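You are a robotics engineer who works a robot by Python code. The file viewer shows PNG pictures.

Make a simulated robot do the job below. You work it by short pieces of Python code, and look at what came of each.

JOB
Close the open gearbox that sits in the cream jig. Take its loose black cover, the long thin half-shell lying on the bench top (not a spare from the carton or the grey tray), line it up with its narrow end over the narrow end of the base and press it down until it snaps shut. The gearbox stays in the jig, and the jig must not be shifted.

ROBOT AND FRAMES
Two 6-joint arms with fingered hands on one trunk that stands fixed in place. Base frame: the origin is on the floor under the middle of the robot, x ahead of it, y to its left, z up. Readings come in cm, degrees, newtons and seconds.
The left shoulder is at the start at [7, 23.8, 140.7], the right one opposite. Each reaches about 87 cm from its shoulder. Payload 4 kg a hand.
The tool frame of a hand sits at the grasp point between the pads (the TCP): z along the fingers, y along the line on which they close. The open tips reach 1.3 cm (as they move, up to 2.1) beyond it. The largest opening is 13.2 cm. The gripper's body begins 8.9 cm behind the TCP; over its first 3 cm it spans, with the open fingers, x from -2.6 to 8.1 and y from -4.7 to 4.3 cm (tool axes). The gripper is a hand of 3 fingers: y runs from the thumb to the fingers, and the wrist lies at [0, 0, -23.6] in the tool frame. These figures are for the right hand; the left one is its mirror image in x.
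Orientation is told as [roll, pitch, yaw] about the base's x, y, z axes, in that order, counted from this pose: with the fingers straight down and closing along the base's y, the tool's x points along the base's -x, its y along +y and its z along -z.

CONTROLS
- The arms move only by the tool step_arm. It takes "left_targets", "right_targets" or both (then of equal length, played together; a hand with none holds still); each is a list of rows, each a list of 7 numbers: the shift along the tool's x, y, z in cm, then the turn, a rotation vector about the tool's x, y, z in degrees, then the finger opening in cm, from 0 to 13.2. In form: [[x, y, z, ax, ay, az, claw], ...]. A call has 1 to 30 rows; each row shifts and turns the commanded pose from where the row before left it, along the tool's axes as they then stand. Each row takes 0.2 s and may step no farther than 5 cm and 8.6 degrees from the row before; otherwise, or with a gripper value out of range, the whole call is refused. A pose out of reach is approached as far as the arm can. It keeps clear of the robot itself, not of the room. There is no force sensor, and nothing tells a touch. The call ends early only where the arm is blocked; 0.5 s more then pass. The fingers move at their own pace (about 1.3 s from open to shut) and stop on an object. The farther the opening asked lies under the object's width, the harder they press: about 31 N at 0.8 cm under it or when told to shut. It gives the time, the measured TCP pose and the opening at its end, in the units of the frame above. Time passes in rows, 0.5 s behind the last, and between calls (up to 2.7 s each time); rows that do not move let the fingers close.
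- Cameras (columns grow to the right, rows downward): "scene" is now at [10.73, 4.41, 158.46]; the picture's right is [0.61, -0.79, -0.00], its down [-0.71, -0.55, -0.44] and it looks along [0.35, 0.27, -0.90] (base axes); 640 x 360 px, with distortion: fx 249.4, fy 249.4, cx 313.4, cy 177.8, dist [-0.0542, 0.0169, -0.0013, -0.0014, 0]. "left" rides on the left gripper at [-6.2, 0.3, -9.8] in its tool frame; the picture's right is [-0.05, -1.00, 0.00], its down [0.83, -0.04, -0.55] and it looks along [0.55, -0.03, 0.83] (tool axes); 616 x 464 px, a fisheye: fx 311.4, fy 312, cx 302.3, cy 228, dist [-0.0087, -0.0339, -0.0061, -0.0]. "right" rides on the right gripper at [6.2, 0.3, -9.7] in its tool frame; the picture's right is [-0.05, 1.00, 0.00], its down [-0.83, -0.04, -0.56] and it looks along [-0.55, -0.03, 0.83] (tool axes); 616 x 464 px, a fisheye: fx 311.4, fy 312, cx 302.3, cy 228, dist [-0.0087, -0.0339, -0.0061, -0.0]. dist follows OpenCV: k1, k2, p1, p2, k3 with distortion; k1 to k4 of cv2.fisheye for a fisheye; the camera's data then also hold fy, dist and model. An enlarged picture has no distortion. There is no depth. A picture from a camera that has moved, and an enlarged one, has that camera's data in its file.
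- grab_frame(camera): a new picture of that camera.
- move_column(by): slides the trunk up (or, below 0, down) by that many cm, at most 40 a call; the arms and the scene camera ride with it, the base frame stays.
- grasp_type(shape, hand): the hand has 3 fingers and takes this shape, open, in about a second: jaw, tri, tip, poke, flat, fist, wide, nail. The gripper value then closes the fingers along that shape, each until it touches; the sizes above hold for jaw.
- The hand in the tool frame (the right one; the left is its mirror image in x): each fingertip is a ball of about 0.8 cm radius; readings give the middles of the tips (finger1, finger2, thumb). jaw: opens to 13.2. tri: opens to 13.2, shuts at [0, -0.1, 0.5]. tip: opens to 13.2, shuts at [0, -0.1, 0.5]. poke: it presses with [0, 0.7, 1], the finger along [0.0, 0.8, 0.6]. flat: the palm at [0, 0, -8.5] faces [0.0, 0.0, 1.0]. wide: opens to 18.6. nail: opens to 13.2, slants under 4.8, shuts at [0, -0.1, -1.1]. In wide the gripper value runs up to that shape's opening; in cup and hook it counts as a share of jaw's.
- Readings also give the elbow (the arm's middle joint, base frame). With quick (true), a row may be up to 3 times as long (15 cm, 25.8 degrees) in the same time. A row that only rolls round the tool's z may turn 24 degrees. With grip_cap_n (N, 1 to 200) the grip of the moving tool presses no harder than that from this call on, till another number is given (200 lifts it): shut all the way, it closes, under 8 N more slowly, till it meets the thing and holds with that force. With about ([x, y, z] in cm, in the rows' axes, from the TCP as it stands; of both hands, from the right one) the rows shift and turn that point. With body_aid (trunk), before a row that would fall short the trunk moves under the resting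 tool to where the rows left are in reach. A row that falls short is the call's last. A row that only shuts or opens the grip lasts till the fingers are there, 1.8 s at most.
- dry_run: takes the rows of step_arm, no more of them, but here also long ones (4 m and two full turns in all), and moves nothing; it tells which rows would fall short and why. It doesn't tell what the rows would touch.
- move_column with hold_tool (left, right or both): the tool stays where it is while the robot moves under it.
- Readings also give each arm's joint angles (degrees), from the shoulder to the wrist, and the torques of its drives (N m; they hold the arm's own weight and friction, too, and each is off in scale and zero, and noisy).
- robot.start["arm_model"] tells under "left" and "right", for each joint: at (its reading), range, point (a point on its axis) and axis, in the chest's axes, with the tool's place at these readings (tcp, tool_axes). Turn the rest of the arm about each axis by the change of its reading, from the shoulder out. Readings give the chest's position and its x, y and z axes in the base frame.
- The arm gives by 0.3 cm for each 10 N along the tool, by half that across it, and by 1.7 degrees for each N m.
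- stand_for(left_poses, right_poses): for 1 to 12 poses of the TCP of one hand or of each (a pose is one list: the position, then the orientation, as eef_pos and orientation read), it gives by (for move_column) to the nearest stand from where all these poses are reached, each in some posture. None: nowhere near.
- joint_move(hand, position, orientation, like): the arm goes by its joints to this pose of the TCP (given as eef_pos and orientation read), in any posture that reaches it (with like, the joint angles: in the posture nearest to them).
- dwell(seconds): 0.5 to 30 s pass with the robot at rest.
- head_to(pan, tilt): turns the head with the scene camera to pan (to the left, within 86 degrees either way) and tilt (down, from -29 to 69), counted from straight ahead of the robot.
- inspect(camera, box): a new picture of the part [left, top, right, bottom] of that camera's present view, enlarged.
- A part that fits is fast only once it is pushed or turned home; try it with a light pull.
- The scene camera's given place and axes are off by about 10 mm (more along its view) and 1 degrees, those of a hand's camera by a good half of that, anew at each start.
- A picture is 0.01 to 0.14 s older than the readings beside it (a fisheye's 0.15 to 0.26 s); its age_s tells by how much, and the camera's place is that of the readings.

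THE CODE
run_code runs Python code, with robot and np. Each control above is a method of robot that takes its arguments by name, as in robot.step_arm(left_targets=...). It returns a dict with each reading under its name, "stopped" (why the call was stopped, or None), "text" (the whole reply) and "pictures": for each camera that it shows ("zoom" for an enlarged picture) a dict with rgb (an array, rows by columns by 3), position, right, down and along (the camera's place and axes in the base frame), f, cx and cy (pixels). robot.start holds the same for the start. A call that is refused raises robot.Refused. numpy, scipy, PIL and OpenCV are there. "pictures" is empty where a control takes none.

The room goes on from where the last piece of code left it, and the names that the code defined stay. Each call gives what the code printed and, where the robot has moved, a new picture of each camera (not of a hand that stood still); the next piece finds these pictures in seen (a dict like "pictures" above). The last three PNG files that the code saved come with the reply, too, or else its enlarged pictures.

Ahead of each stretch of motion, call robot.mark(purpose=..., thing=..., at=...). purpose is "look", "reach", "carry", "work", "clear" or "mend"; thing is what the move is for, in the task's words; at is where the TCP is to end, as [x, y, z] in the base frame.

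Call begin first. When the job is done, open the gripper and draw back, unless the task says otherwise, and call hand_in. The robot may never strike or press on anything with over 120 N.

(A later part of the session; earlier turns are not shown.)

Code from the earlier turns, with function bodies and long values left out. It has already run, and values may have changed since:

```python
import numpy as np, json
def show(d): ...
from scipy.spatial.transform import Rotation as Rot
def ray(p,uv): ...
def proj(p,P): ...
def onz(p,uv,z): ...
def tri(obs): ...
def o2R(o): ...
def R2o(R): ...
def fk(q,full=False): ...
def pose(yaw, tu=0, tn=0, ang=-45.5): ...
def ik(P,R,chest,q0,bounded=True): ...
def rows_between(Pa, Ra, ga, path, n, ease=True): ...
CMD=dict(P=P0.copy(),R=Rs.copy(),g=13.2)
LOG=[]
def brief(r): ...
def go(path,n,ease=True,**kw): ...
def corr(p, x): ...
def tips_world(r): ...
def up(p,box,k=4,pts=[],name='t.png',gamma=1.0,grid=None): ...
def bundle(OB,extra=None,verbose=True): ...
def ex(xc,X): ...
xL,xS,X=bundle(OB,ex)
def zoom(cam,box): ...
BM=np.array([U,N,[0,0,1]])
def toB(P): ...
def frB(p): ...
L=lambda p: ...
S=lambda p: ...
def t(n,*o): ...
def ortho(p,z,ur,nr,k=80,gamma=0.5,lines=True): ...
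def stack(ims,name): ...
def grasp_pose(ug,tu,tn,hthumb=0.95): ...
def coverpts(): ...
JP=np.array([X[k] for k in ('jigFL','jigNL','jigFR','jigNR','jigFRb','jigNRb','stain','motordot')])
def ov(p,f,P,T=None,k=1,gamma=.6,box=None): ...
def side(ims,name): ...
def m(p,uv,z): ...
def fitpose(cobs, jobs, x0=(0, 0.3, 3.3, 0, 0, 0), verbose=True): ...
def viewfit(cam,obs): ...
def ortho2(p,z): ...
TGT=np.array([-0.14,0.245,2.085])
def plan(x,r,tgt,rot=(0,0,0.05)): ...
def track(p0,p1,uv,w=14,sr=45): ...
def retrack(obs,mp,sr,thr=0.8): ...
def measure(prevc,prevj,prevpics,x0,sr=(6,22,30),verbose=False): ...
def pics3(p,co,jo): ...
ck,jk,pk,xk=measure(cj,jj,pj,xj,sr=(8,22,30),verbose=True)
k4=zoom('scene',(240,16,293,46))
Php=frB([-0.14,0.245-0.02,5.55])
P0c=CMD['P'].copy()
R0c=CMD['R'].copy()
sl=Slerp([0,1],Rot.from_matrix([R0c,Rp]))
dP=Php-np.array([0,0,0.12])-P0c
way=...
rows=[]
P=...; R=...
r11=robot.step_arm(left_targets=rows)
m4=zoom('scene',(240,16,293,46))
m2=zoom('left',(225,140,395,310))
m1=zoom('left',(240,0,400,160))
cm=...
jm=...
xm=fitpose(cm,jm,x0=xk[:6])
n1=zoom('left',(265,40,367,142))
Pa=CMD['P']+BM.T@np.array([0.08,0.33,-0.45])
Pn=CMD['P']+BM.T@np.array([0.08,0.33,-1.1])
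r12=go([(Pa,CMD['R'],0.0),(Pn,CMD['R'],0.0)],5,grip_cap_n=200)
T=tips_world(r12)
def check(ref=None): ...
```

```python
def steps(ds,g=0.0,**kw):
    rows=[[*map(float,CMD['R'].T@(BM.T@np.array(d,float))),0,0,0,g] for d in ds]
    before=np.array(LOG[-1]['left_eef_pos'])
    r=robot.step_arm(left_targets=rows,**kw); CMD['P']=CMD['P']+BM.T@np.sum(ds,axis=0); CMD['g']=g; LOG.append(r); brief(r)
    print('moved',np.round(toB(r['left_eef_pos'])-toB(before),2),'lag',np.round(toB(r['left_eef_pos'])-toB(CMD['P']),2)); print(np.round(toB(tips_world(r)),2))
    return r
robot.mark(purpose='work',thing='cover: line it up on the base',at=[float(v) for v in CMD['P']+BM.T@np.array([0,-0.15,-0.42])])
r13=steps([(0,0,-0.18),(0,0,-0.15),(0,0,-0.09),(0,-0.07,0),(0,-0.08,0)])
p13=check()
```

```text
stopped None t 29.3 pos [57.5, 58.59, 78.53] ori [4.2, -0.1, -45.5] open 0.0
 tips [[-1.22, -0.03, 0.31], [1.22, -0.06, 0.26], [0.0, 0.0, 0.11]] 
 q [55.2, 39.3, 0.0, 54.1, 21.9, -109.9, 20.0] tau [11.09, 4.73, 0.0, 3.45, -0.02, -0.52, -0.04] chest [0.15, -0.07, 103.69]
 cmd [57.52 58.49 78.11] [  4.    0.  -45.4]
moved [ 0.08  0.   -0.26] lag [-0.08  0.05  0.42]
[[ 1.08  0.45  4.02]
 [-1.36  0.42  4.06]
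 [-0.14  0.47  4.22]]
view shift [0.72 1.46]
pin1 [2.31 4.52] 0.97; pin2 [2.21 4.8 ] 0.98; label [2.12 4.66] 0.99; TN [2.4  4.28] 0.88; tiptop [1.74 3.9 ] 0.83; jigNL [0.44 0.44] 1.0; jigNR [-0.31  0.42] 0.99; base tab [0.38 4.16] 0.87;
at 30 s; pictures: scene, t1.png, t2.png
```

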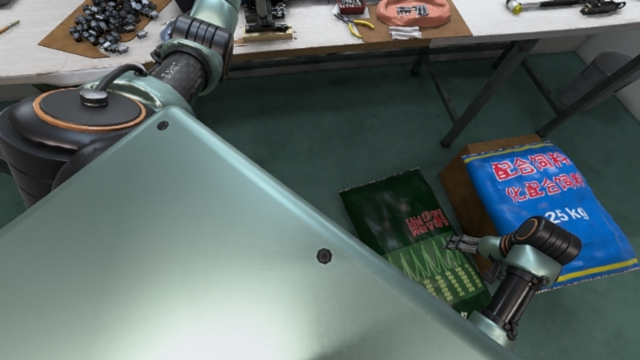

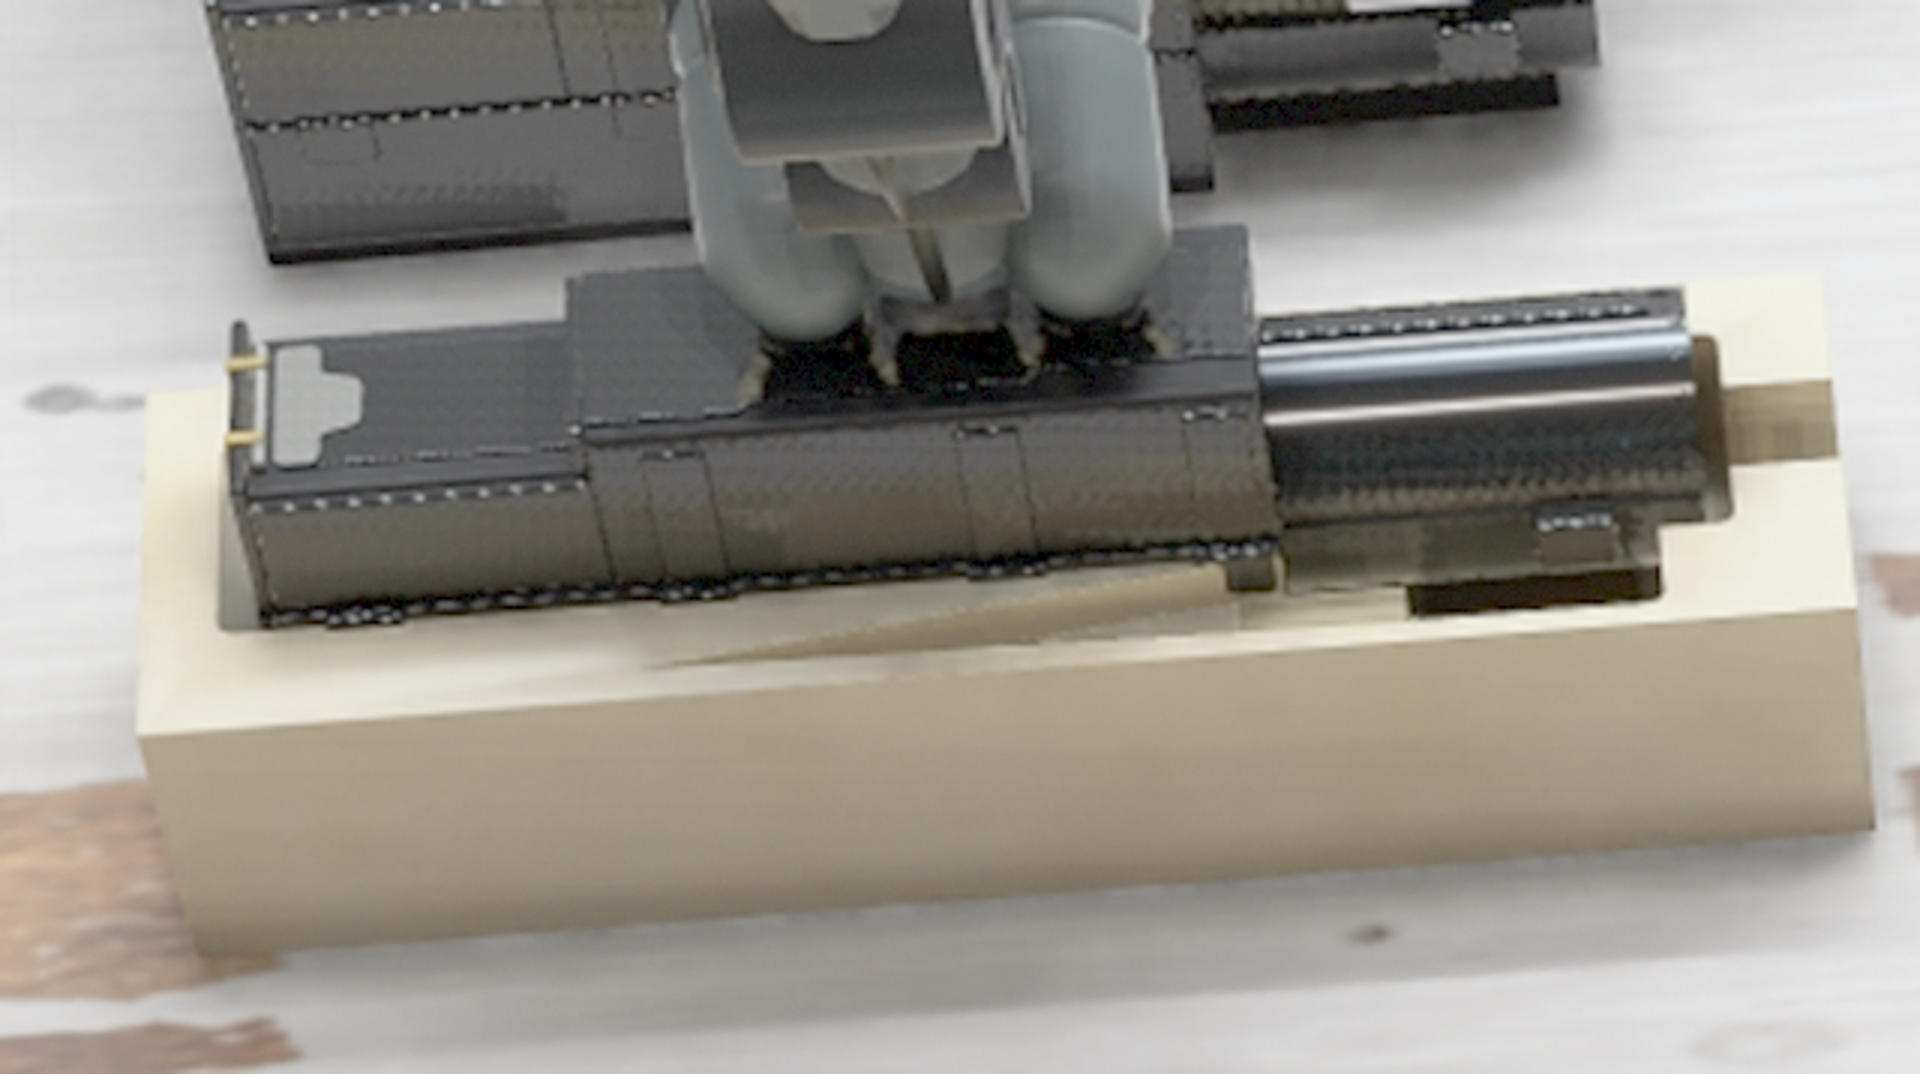

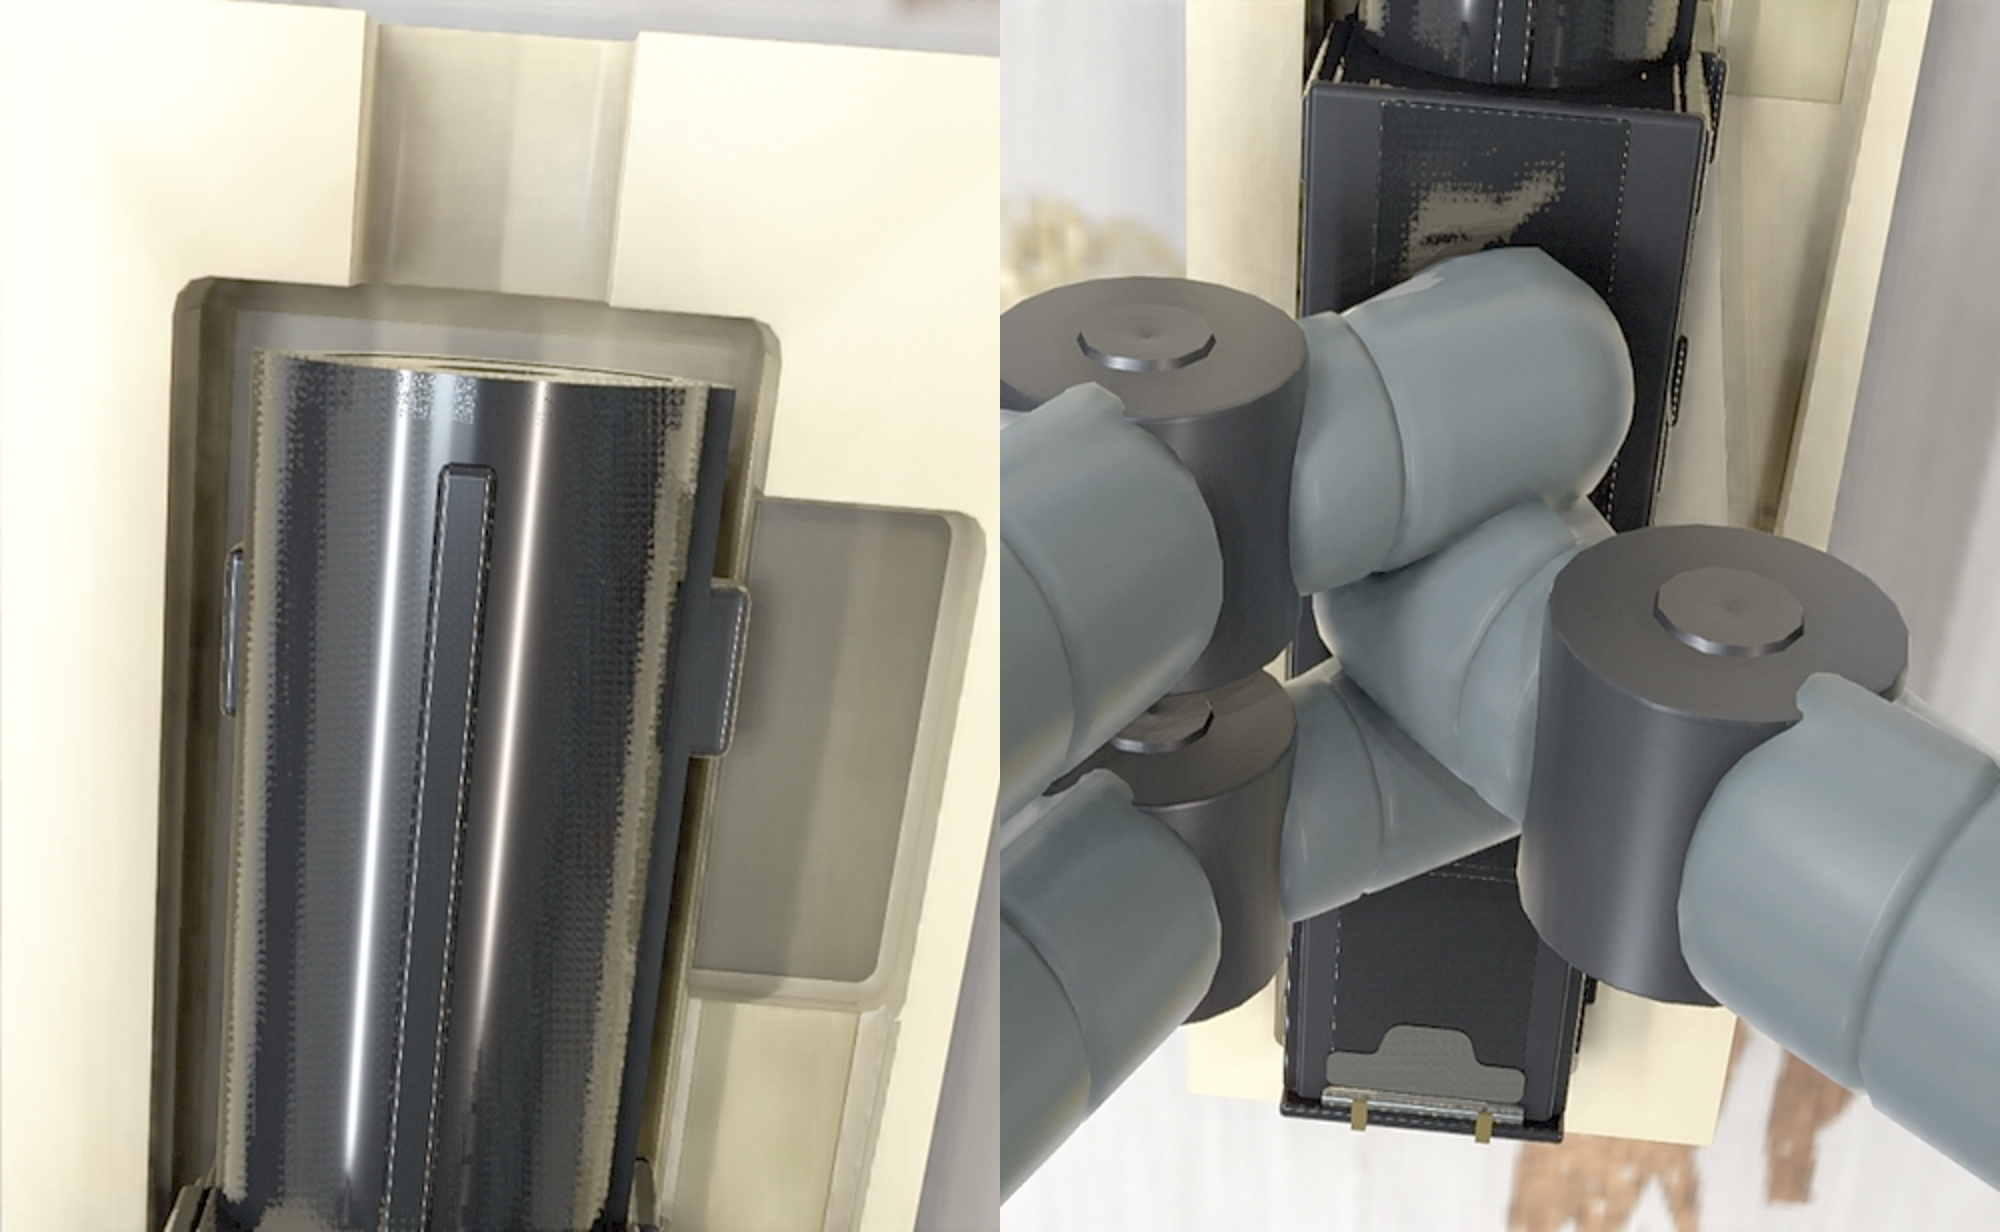

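```python
robot.mark(purpose='work',thing='cover: line it up on the base',at=[float(v) for v in CMD['P']+BM.T@np.array([0,-0.11,0.05])])
r14=steps([(0,-0.04,0.05),(0,-0.04,0),(0,-0.03,0)])
p14=check(p13[0])
```

```text
stopped None t 30.7 pos [57.47, 58.56, 78.53] ori [4.2, -0.1, -45.5] open 0.0
 tips [[-1.22, -0.03, 0.31], [1.22, -0.06, 0.26], [0.0, 0.0, 0.11]] 
 q [55.2, 39.3, 0.0, 54.2, 21.9, -110.1, 20.1] tau [11.76, 5.17, 0.03, 4.17, 0.01, -0.36, -0.11] chest [0.17, -0.06, 103.68]
 cmd [57.44 58.42 78.16] [  4.    0.  -45.4]
moved [ 0.   -0.04  0.  ] lag [-0.08  0.12  0.37]
[[ 1.08  0.41  4.02]
 [-1.36  0.38  4.06]
 [-0.14  0.42  4.22]]
view shift [-0.15 -0.65]
pin1 [0.07 0.77] 0.99; pin2 [-0.01  0.75] 0.99; label [0.06 0.79] 1.0; TN [0.61 0.75] 0.87; tiptop [0.49 0.7 ] 0.98; jigNL [-0.    0.16] 0.99; jigNR [0.11 0.16] 0.99; base tab [6.01 0.08] 0.81;
at 31 s; pictures: scene, t1.png, t2.png
```

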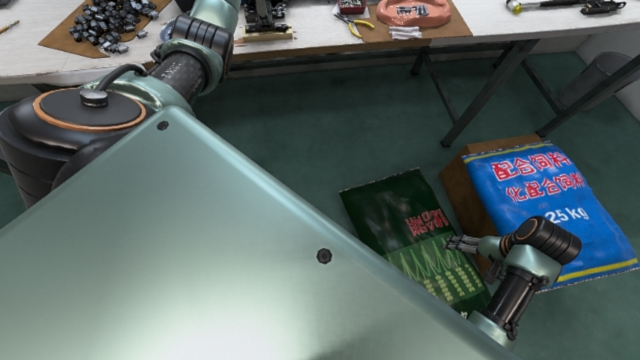

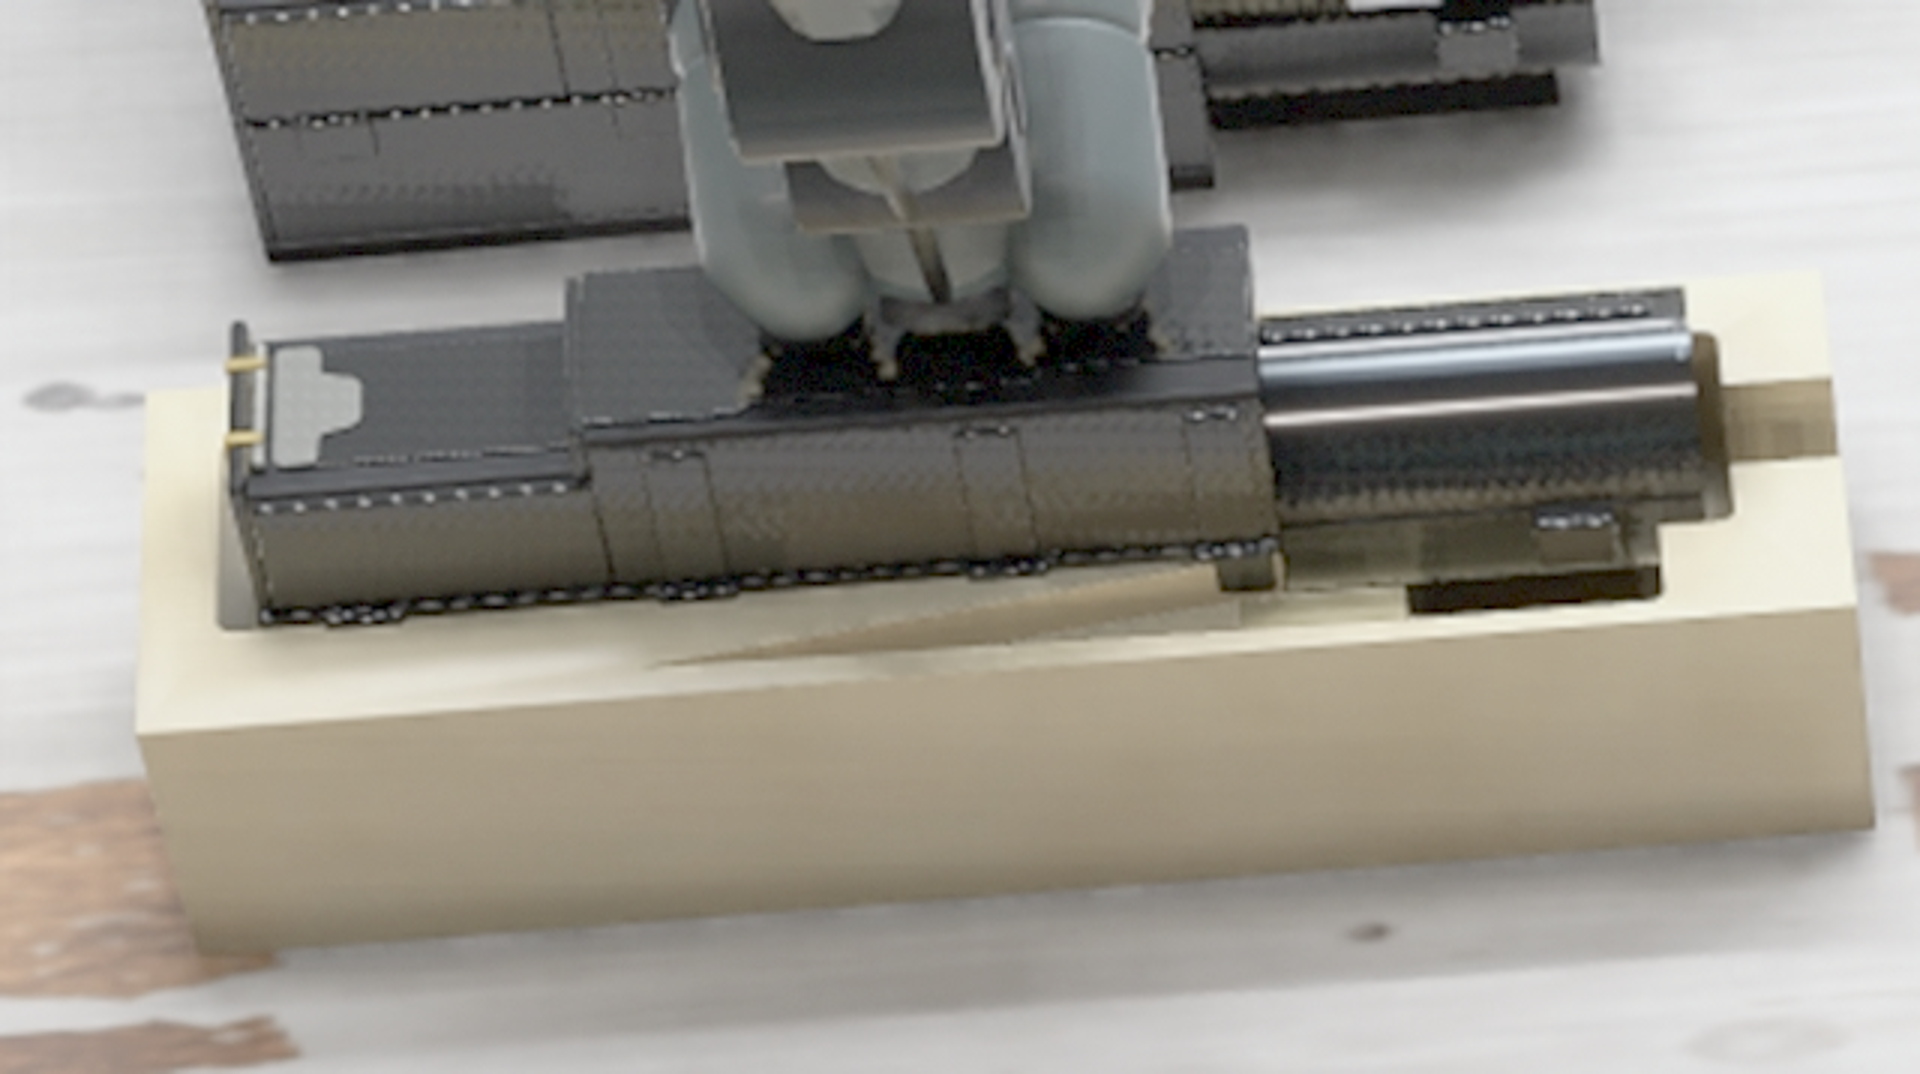

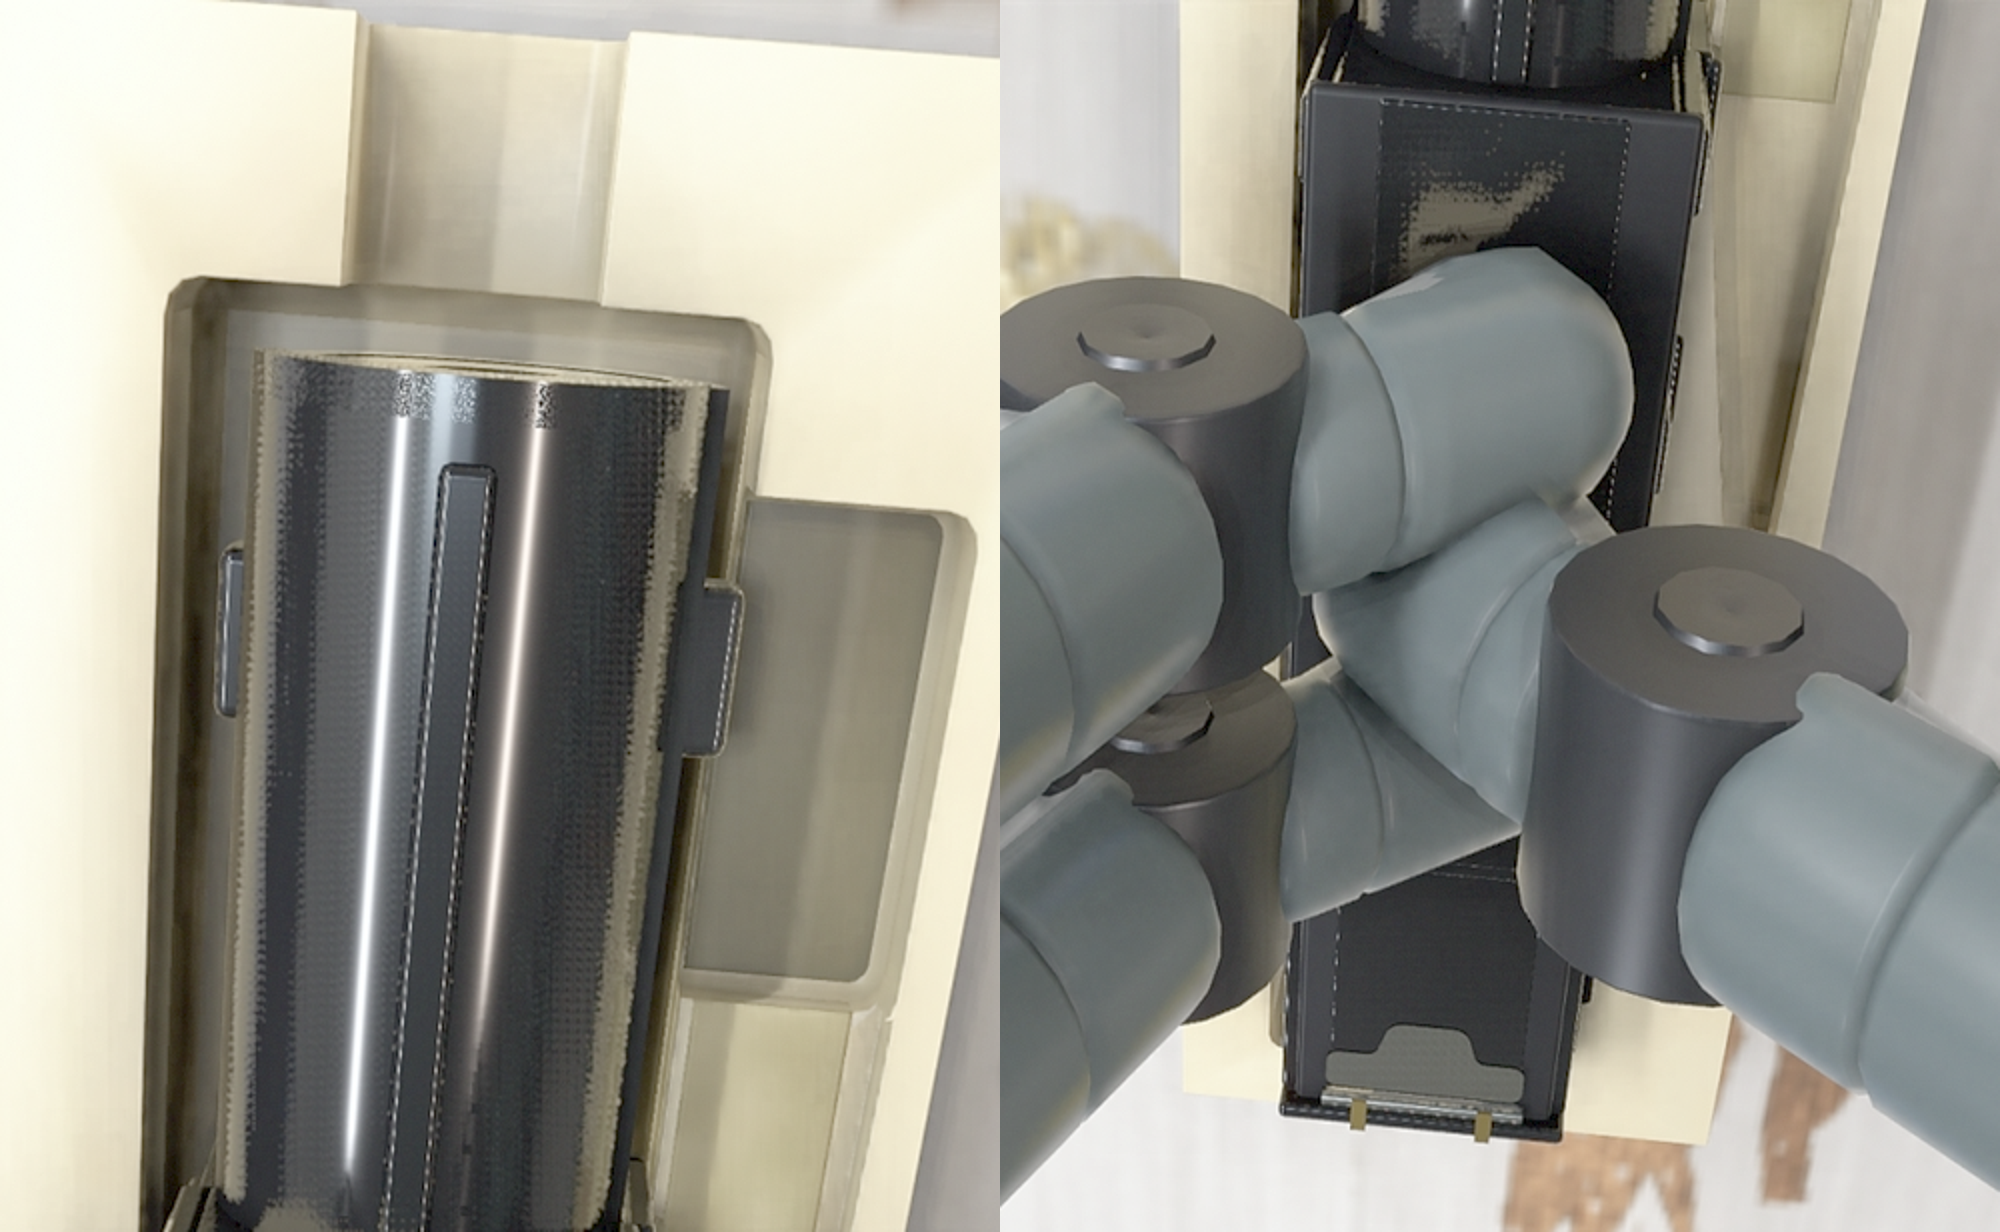

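```python
r15=steps([(0,-0.035,0.0),(0,-0.03,0)])
p15=check(p14[0])
side([up(p[1],(150,150,460,400),3,name=None,gamma=.5) for p in (p14,p15)],'t1.png')
```

```text
stopped None t 33.7 pos [57.26, 58.47, 78.49] ori [4.2, -0.2, -45.5] open 0.0
 tips [[-1.22, -0.03, 0.31], [1.22, -0.06, 0.26], [0.0, 0.0, 0.11]] 
 q [54.6, 39.5, 0.0, 55.0, 22.4, -110.2, 20.4] tau [10.84, 5.56, 0.03, 3.97, -0.05, -0.66, -0.01] chest [0.17, -0.07, 103.69]
 cmd [57.39 58.37 78.16] [  4.    0.  -45.4]
moved [-0.08 -0.21 -0.04] lag [-0.16 -0.03  0.33]
[[ 1.    0.19  3.98]
 [-1.44  0.16  4.02]
 [-0.22  0.21  4.18]]
view shift [-0.44  0.36]
pin1 [-1.46  2.74] 0.98; pin2 [-1.43  2.68] 0.99; label [-1.36  2.64] 0.99; TN [-1.46  2.68] 0.88; tiptop [-1.42  2.53] 0.99; jigNL [-1.45  2.27] 0.99; jigNR [-0.87  1.92] 0.98; base tab [2.36 2.23] 0.75;
at 34 s; pictures: scene, t2.png, t1.png
```

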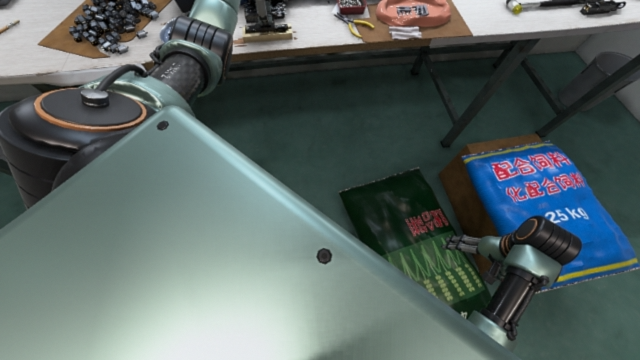

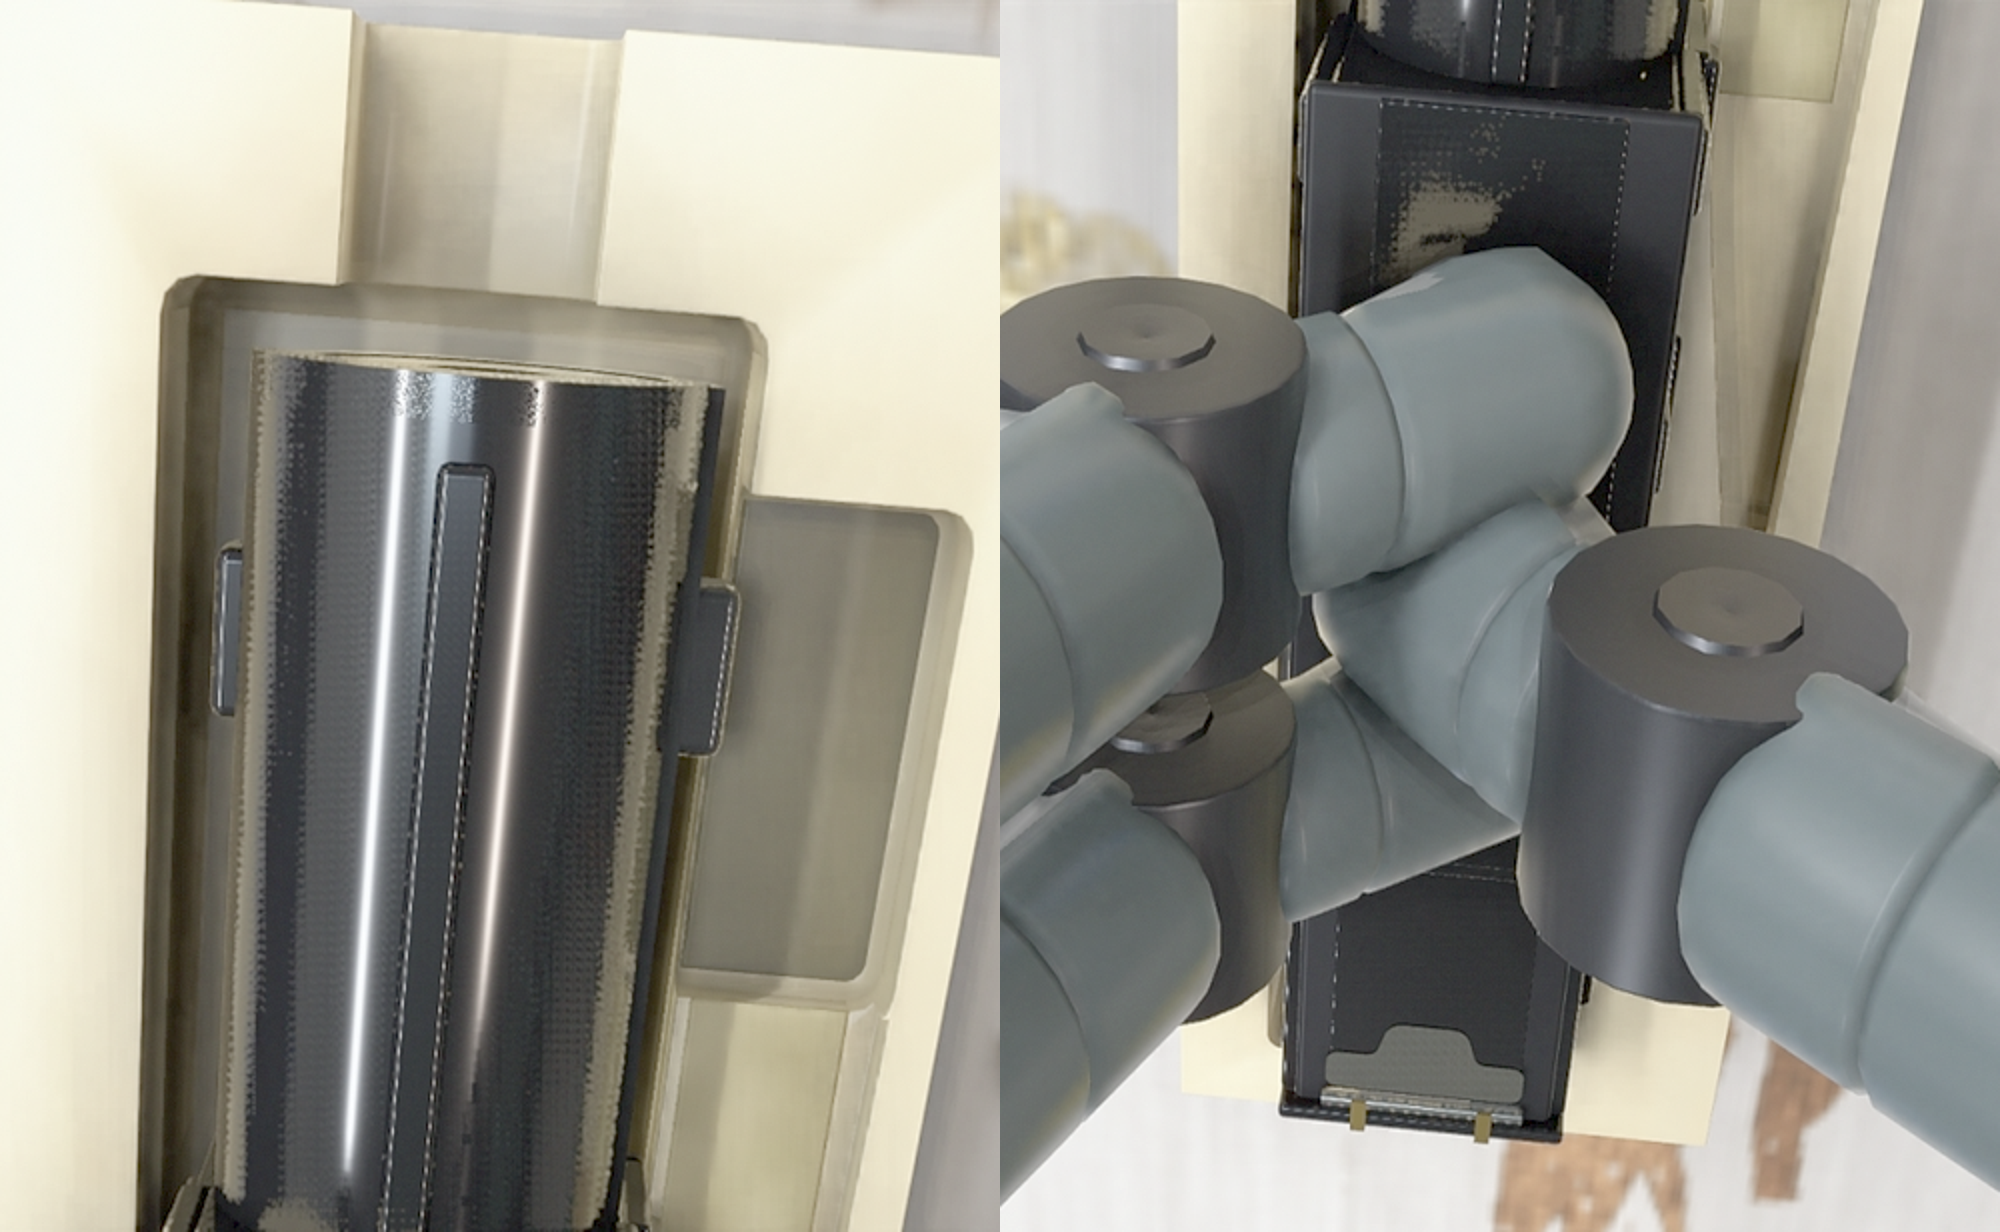

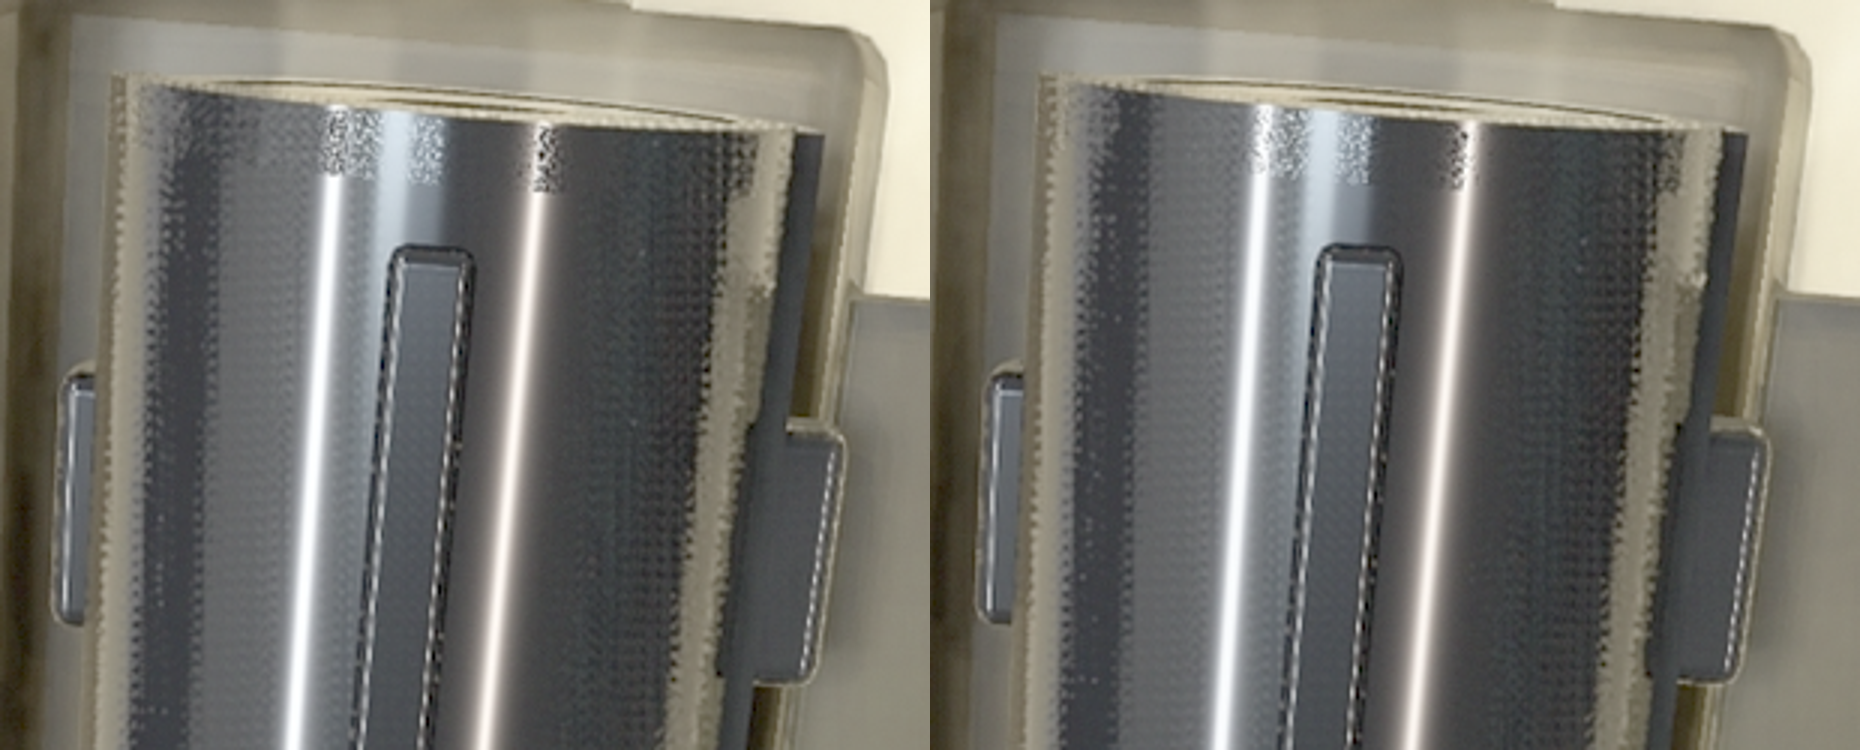

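```python
robot.mark(purpose='work',thing='cover: press it down until it snaps shut',at=[float(v) for v in CMD['P']+BM.T@np.array([0.04,0.1,-0.85])])
r16=steps([(0.04,0.10,-0.08),(0,0,-0.17),(0,0,-0.2),(0,0,-0.2),(0,0,-0.2),(0,0,0)])
p16=check(p15[0])
side([up(p[1],(150,150,460,400),3,name=None,gamma=.5) for p in (p15,p16)],'t3.png')
```

```text
stopped None t 35.9 pos [57.35, 58.52, 78.47] ori [4.7, -0.1, -45.4] open 0.0
 tips [[-1.22, -0.17, 0.13], [1.16, -0.24, 0.05], [-0.02, 0.07, 0.0]] 
 q [54.6, 39.3, 0.0, 54.6, 22.0, -109.4, 20.4] tau [5.26, 1.42, 0.08, 0.31, 0.65, -1.07, 0.0] chest [0.0, -0.02, 103.69]
 cmd [57.49 58.41 77.31] [  4.    0.  -45.4]
moved [ 0.03  0.1  -0.02] lag [-0.18 -0.03  1.16]
[[ 1.02  0.14  4.13]
 [-1.36  0.07  4.2 ]
 [-0.18  0.37  4.28]]
view shift [2.86 2.13]
pin1 [2.18 1.3 ] 0.97; pin2 [2.13 1.36] 0.98; label [2.24 1.48] 0.99; TN [1.83 1.6 ] 0.93; tiptop [1.29 1.78] 0.99; jigNL [1.61 0.95] 1.0; jigNR [0.24 1.44] 0.99; base tab [7.14 1.  ] 0.82;
at 36 s; pictures: scene, t1.png, t2.png, t3.png
```

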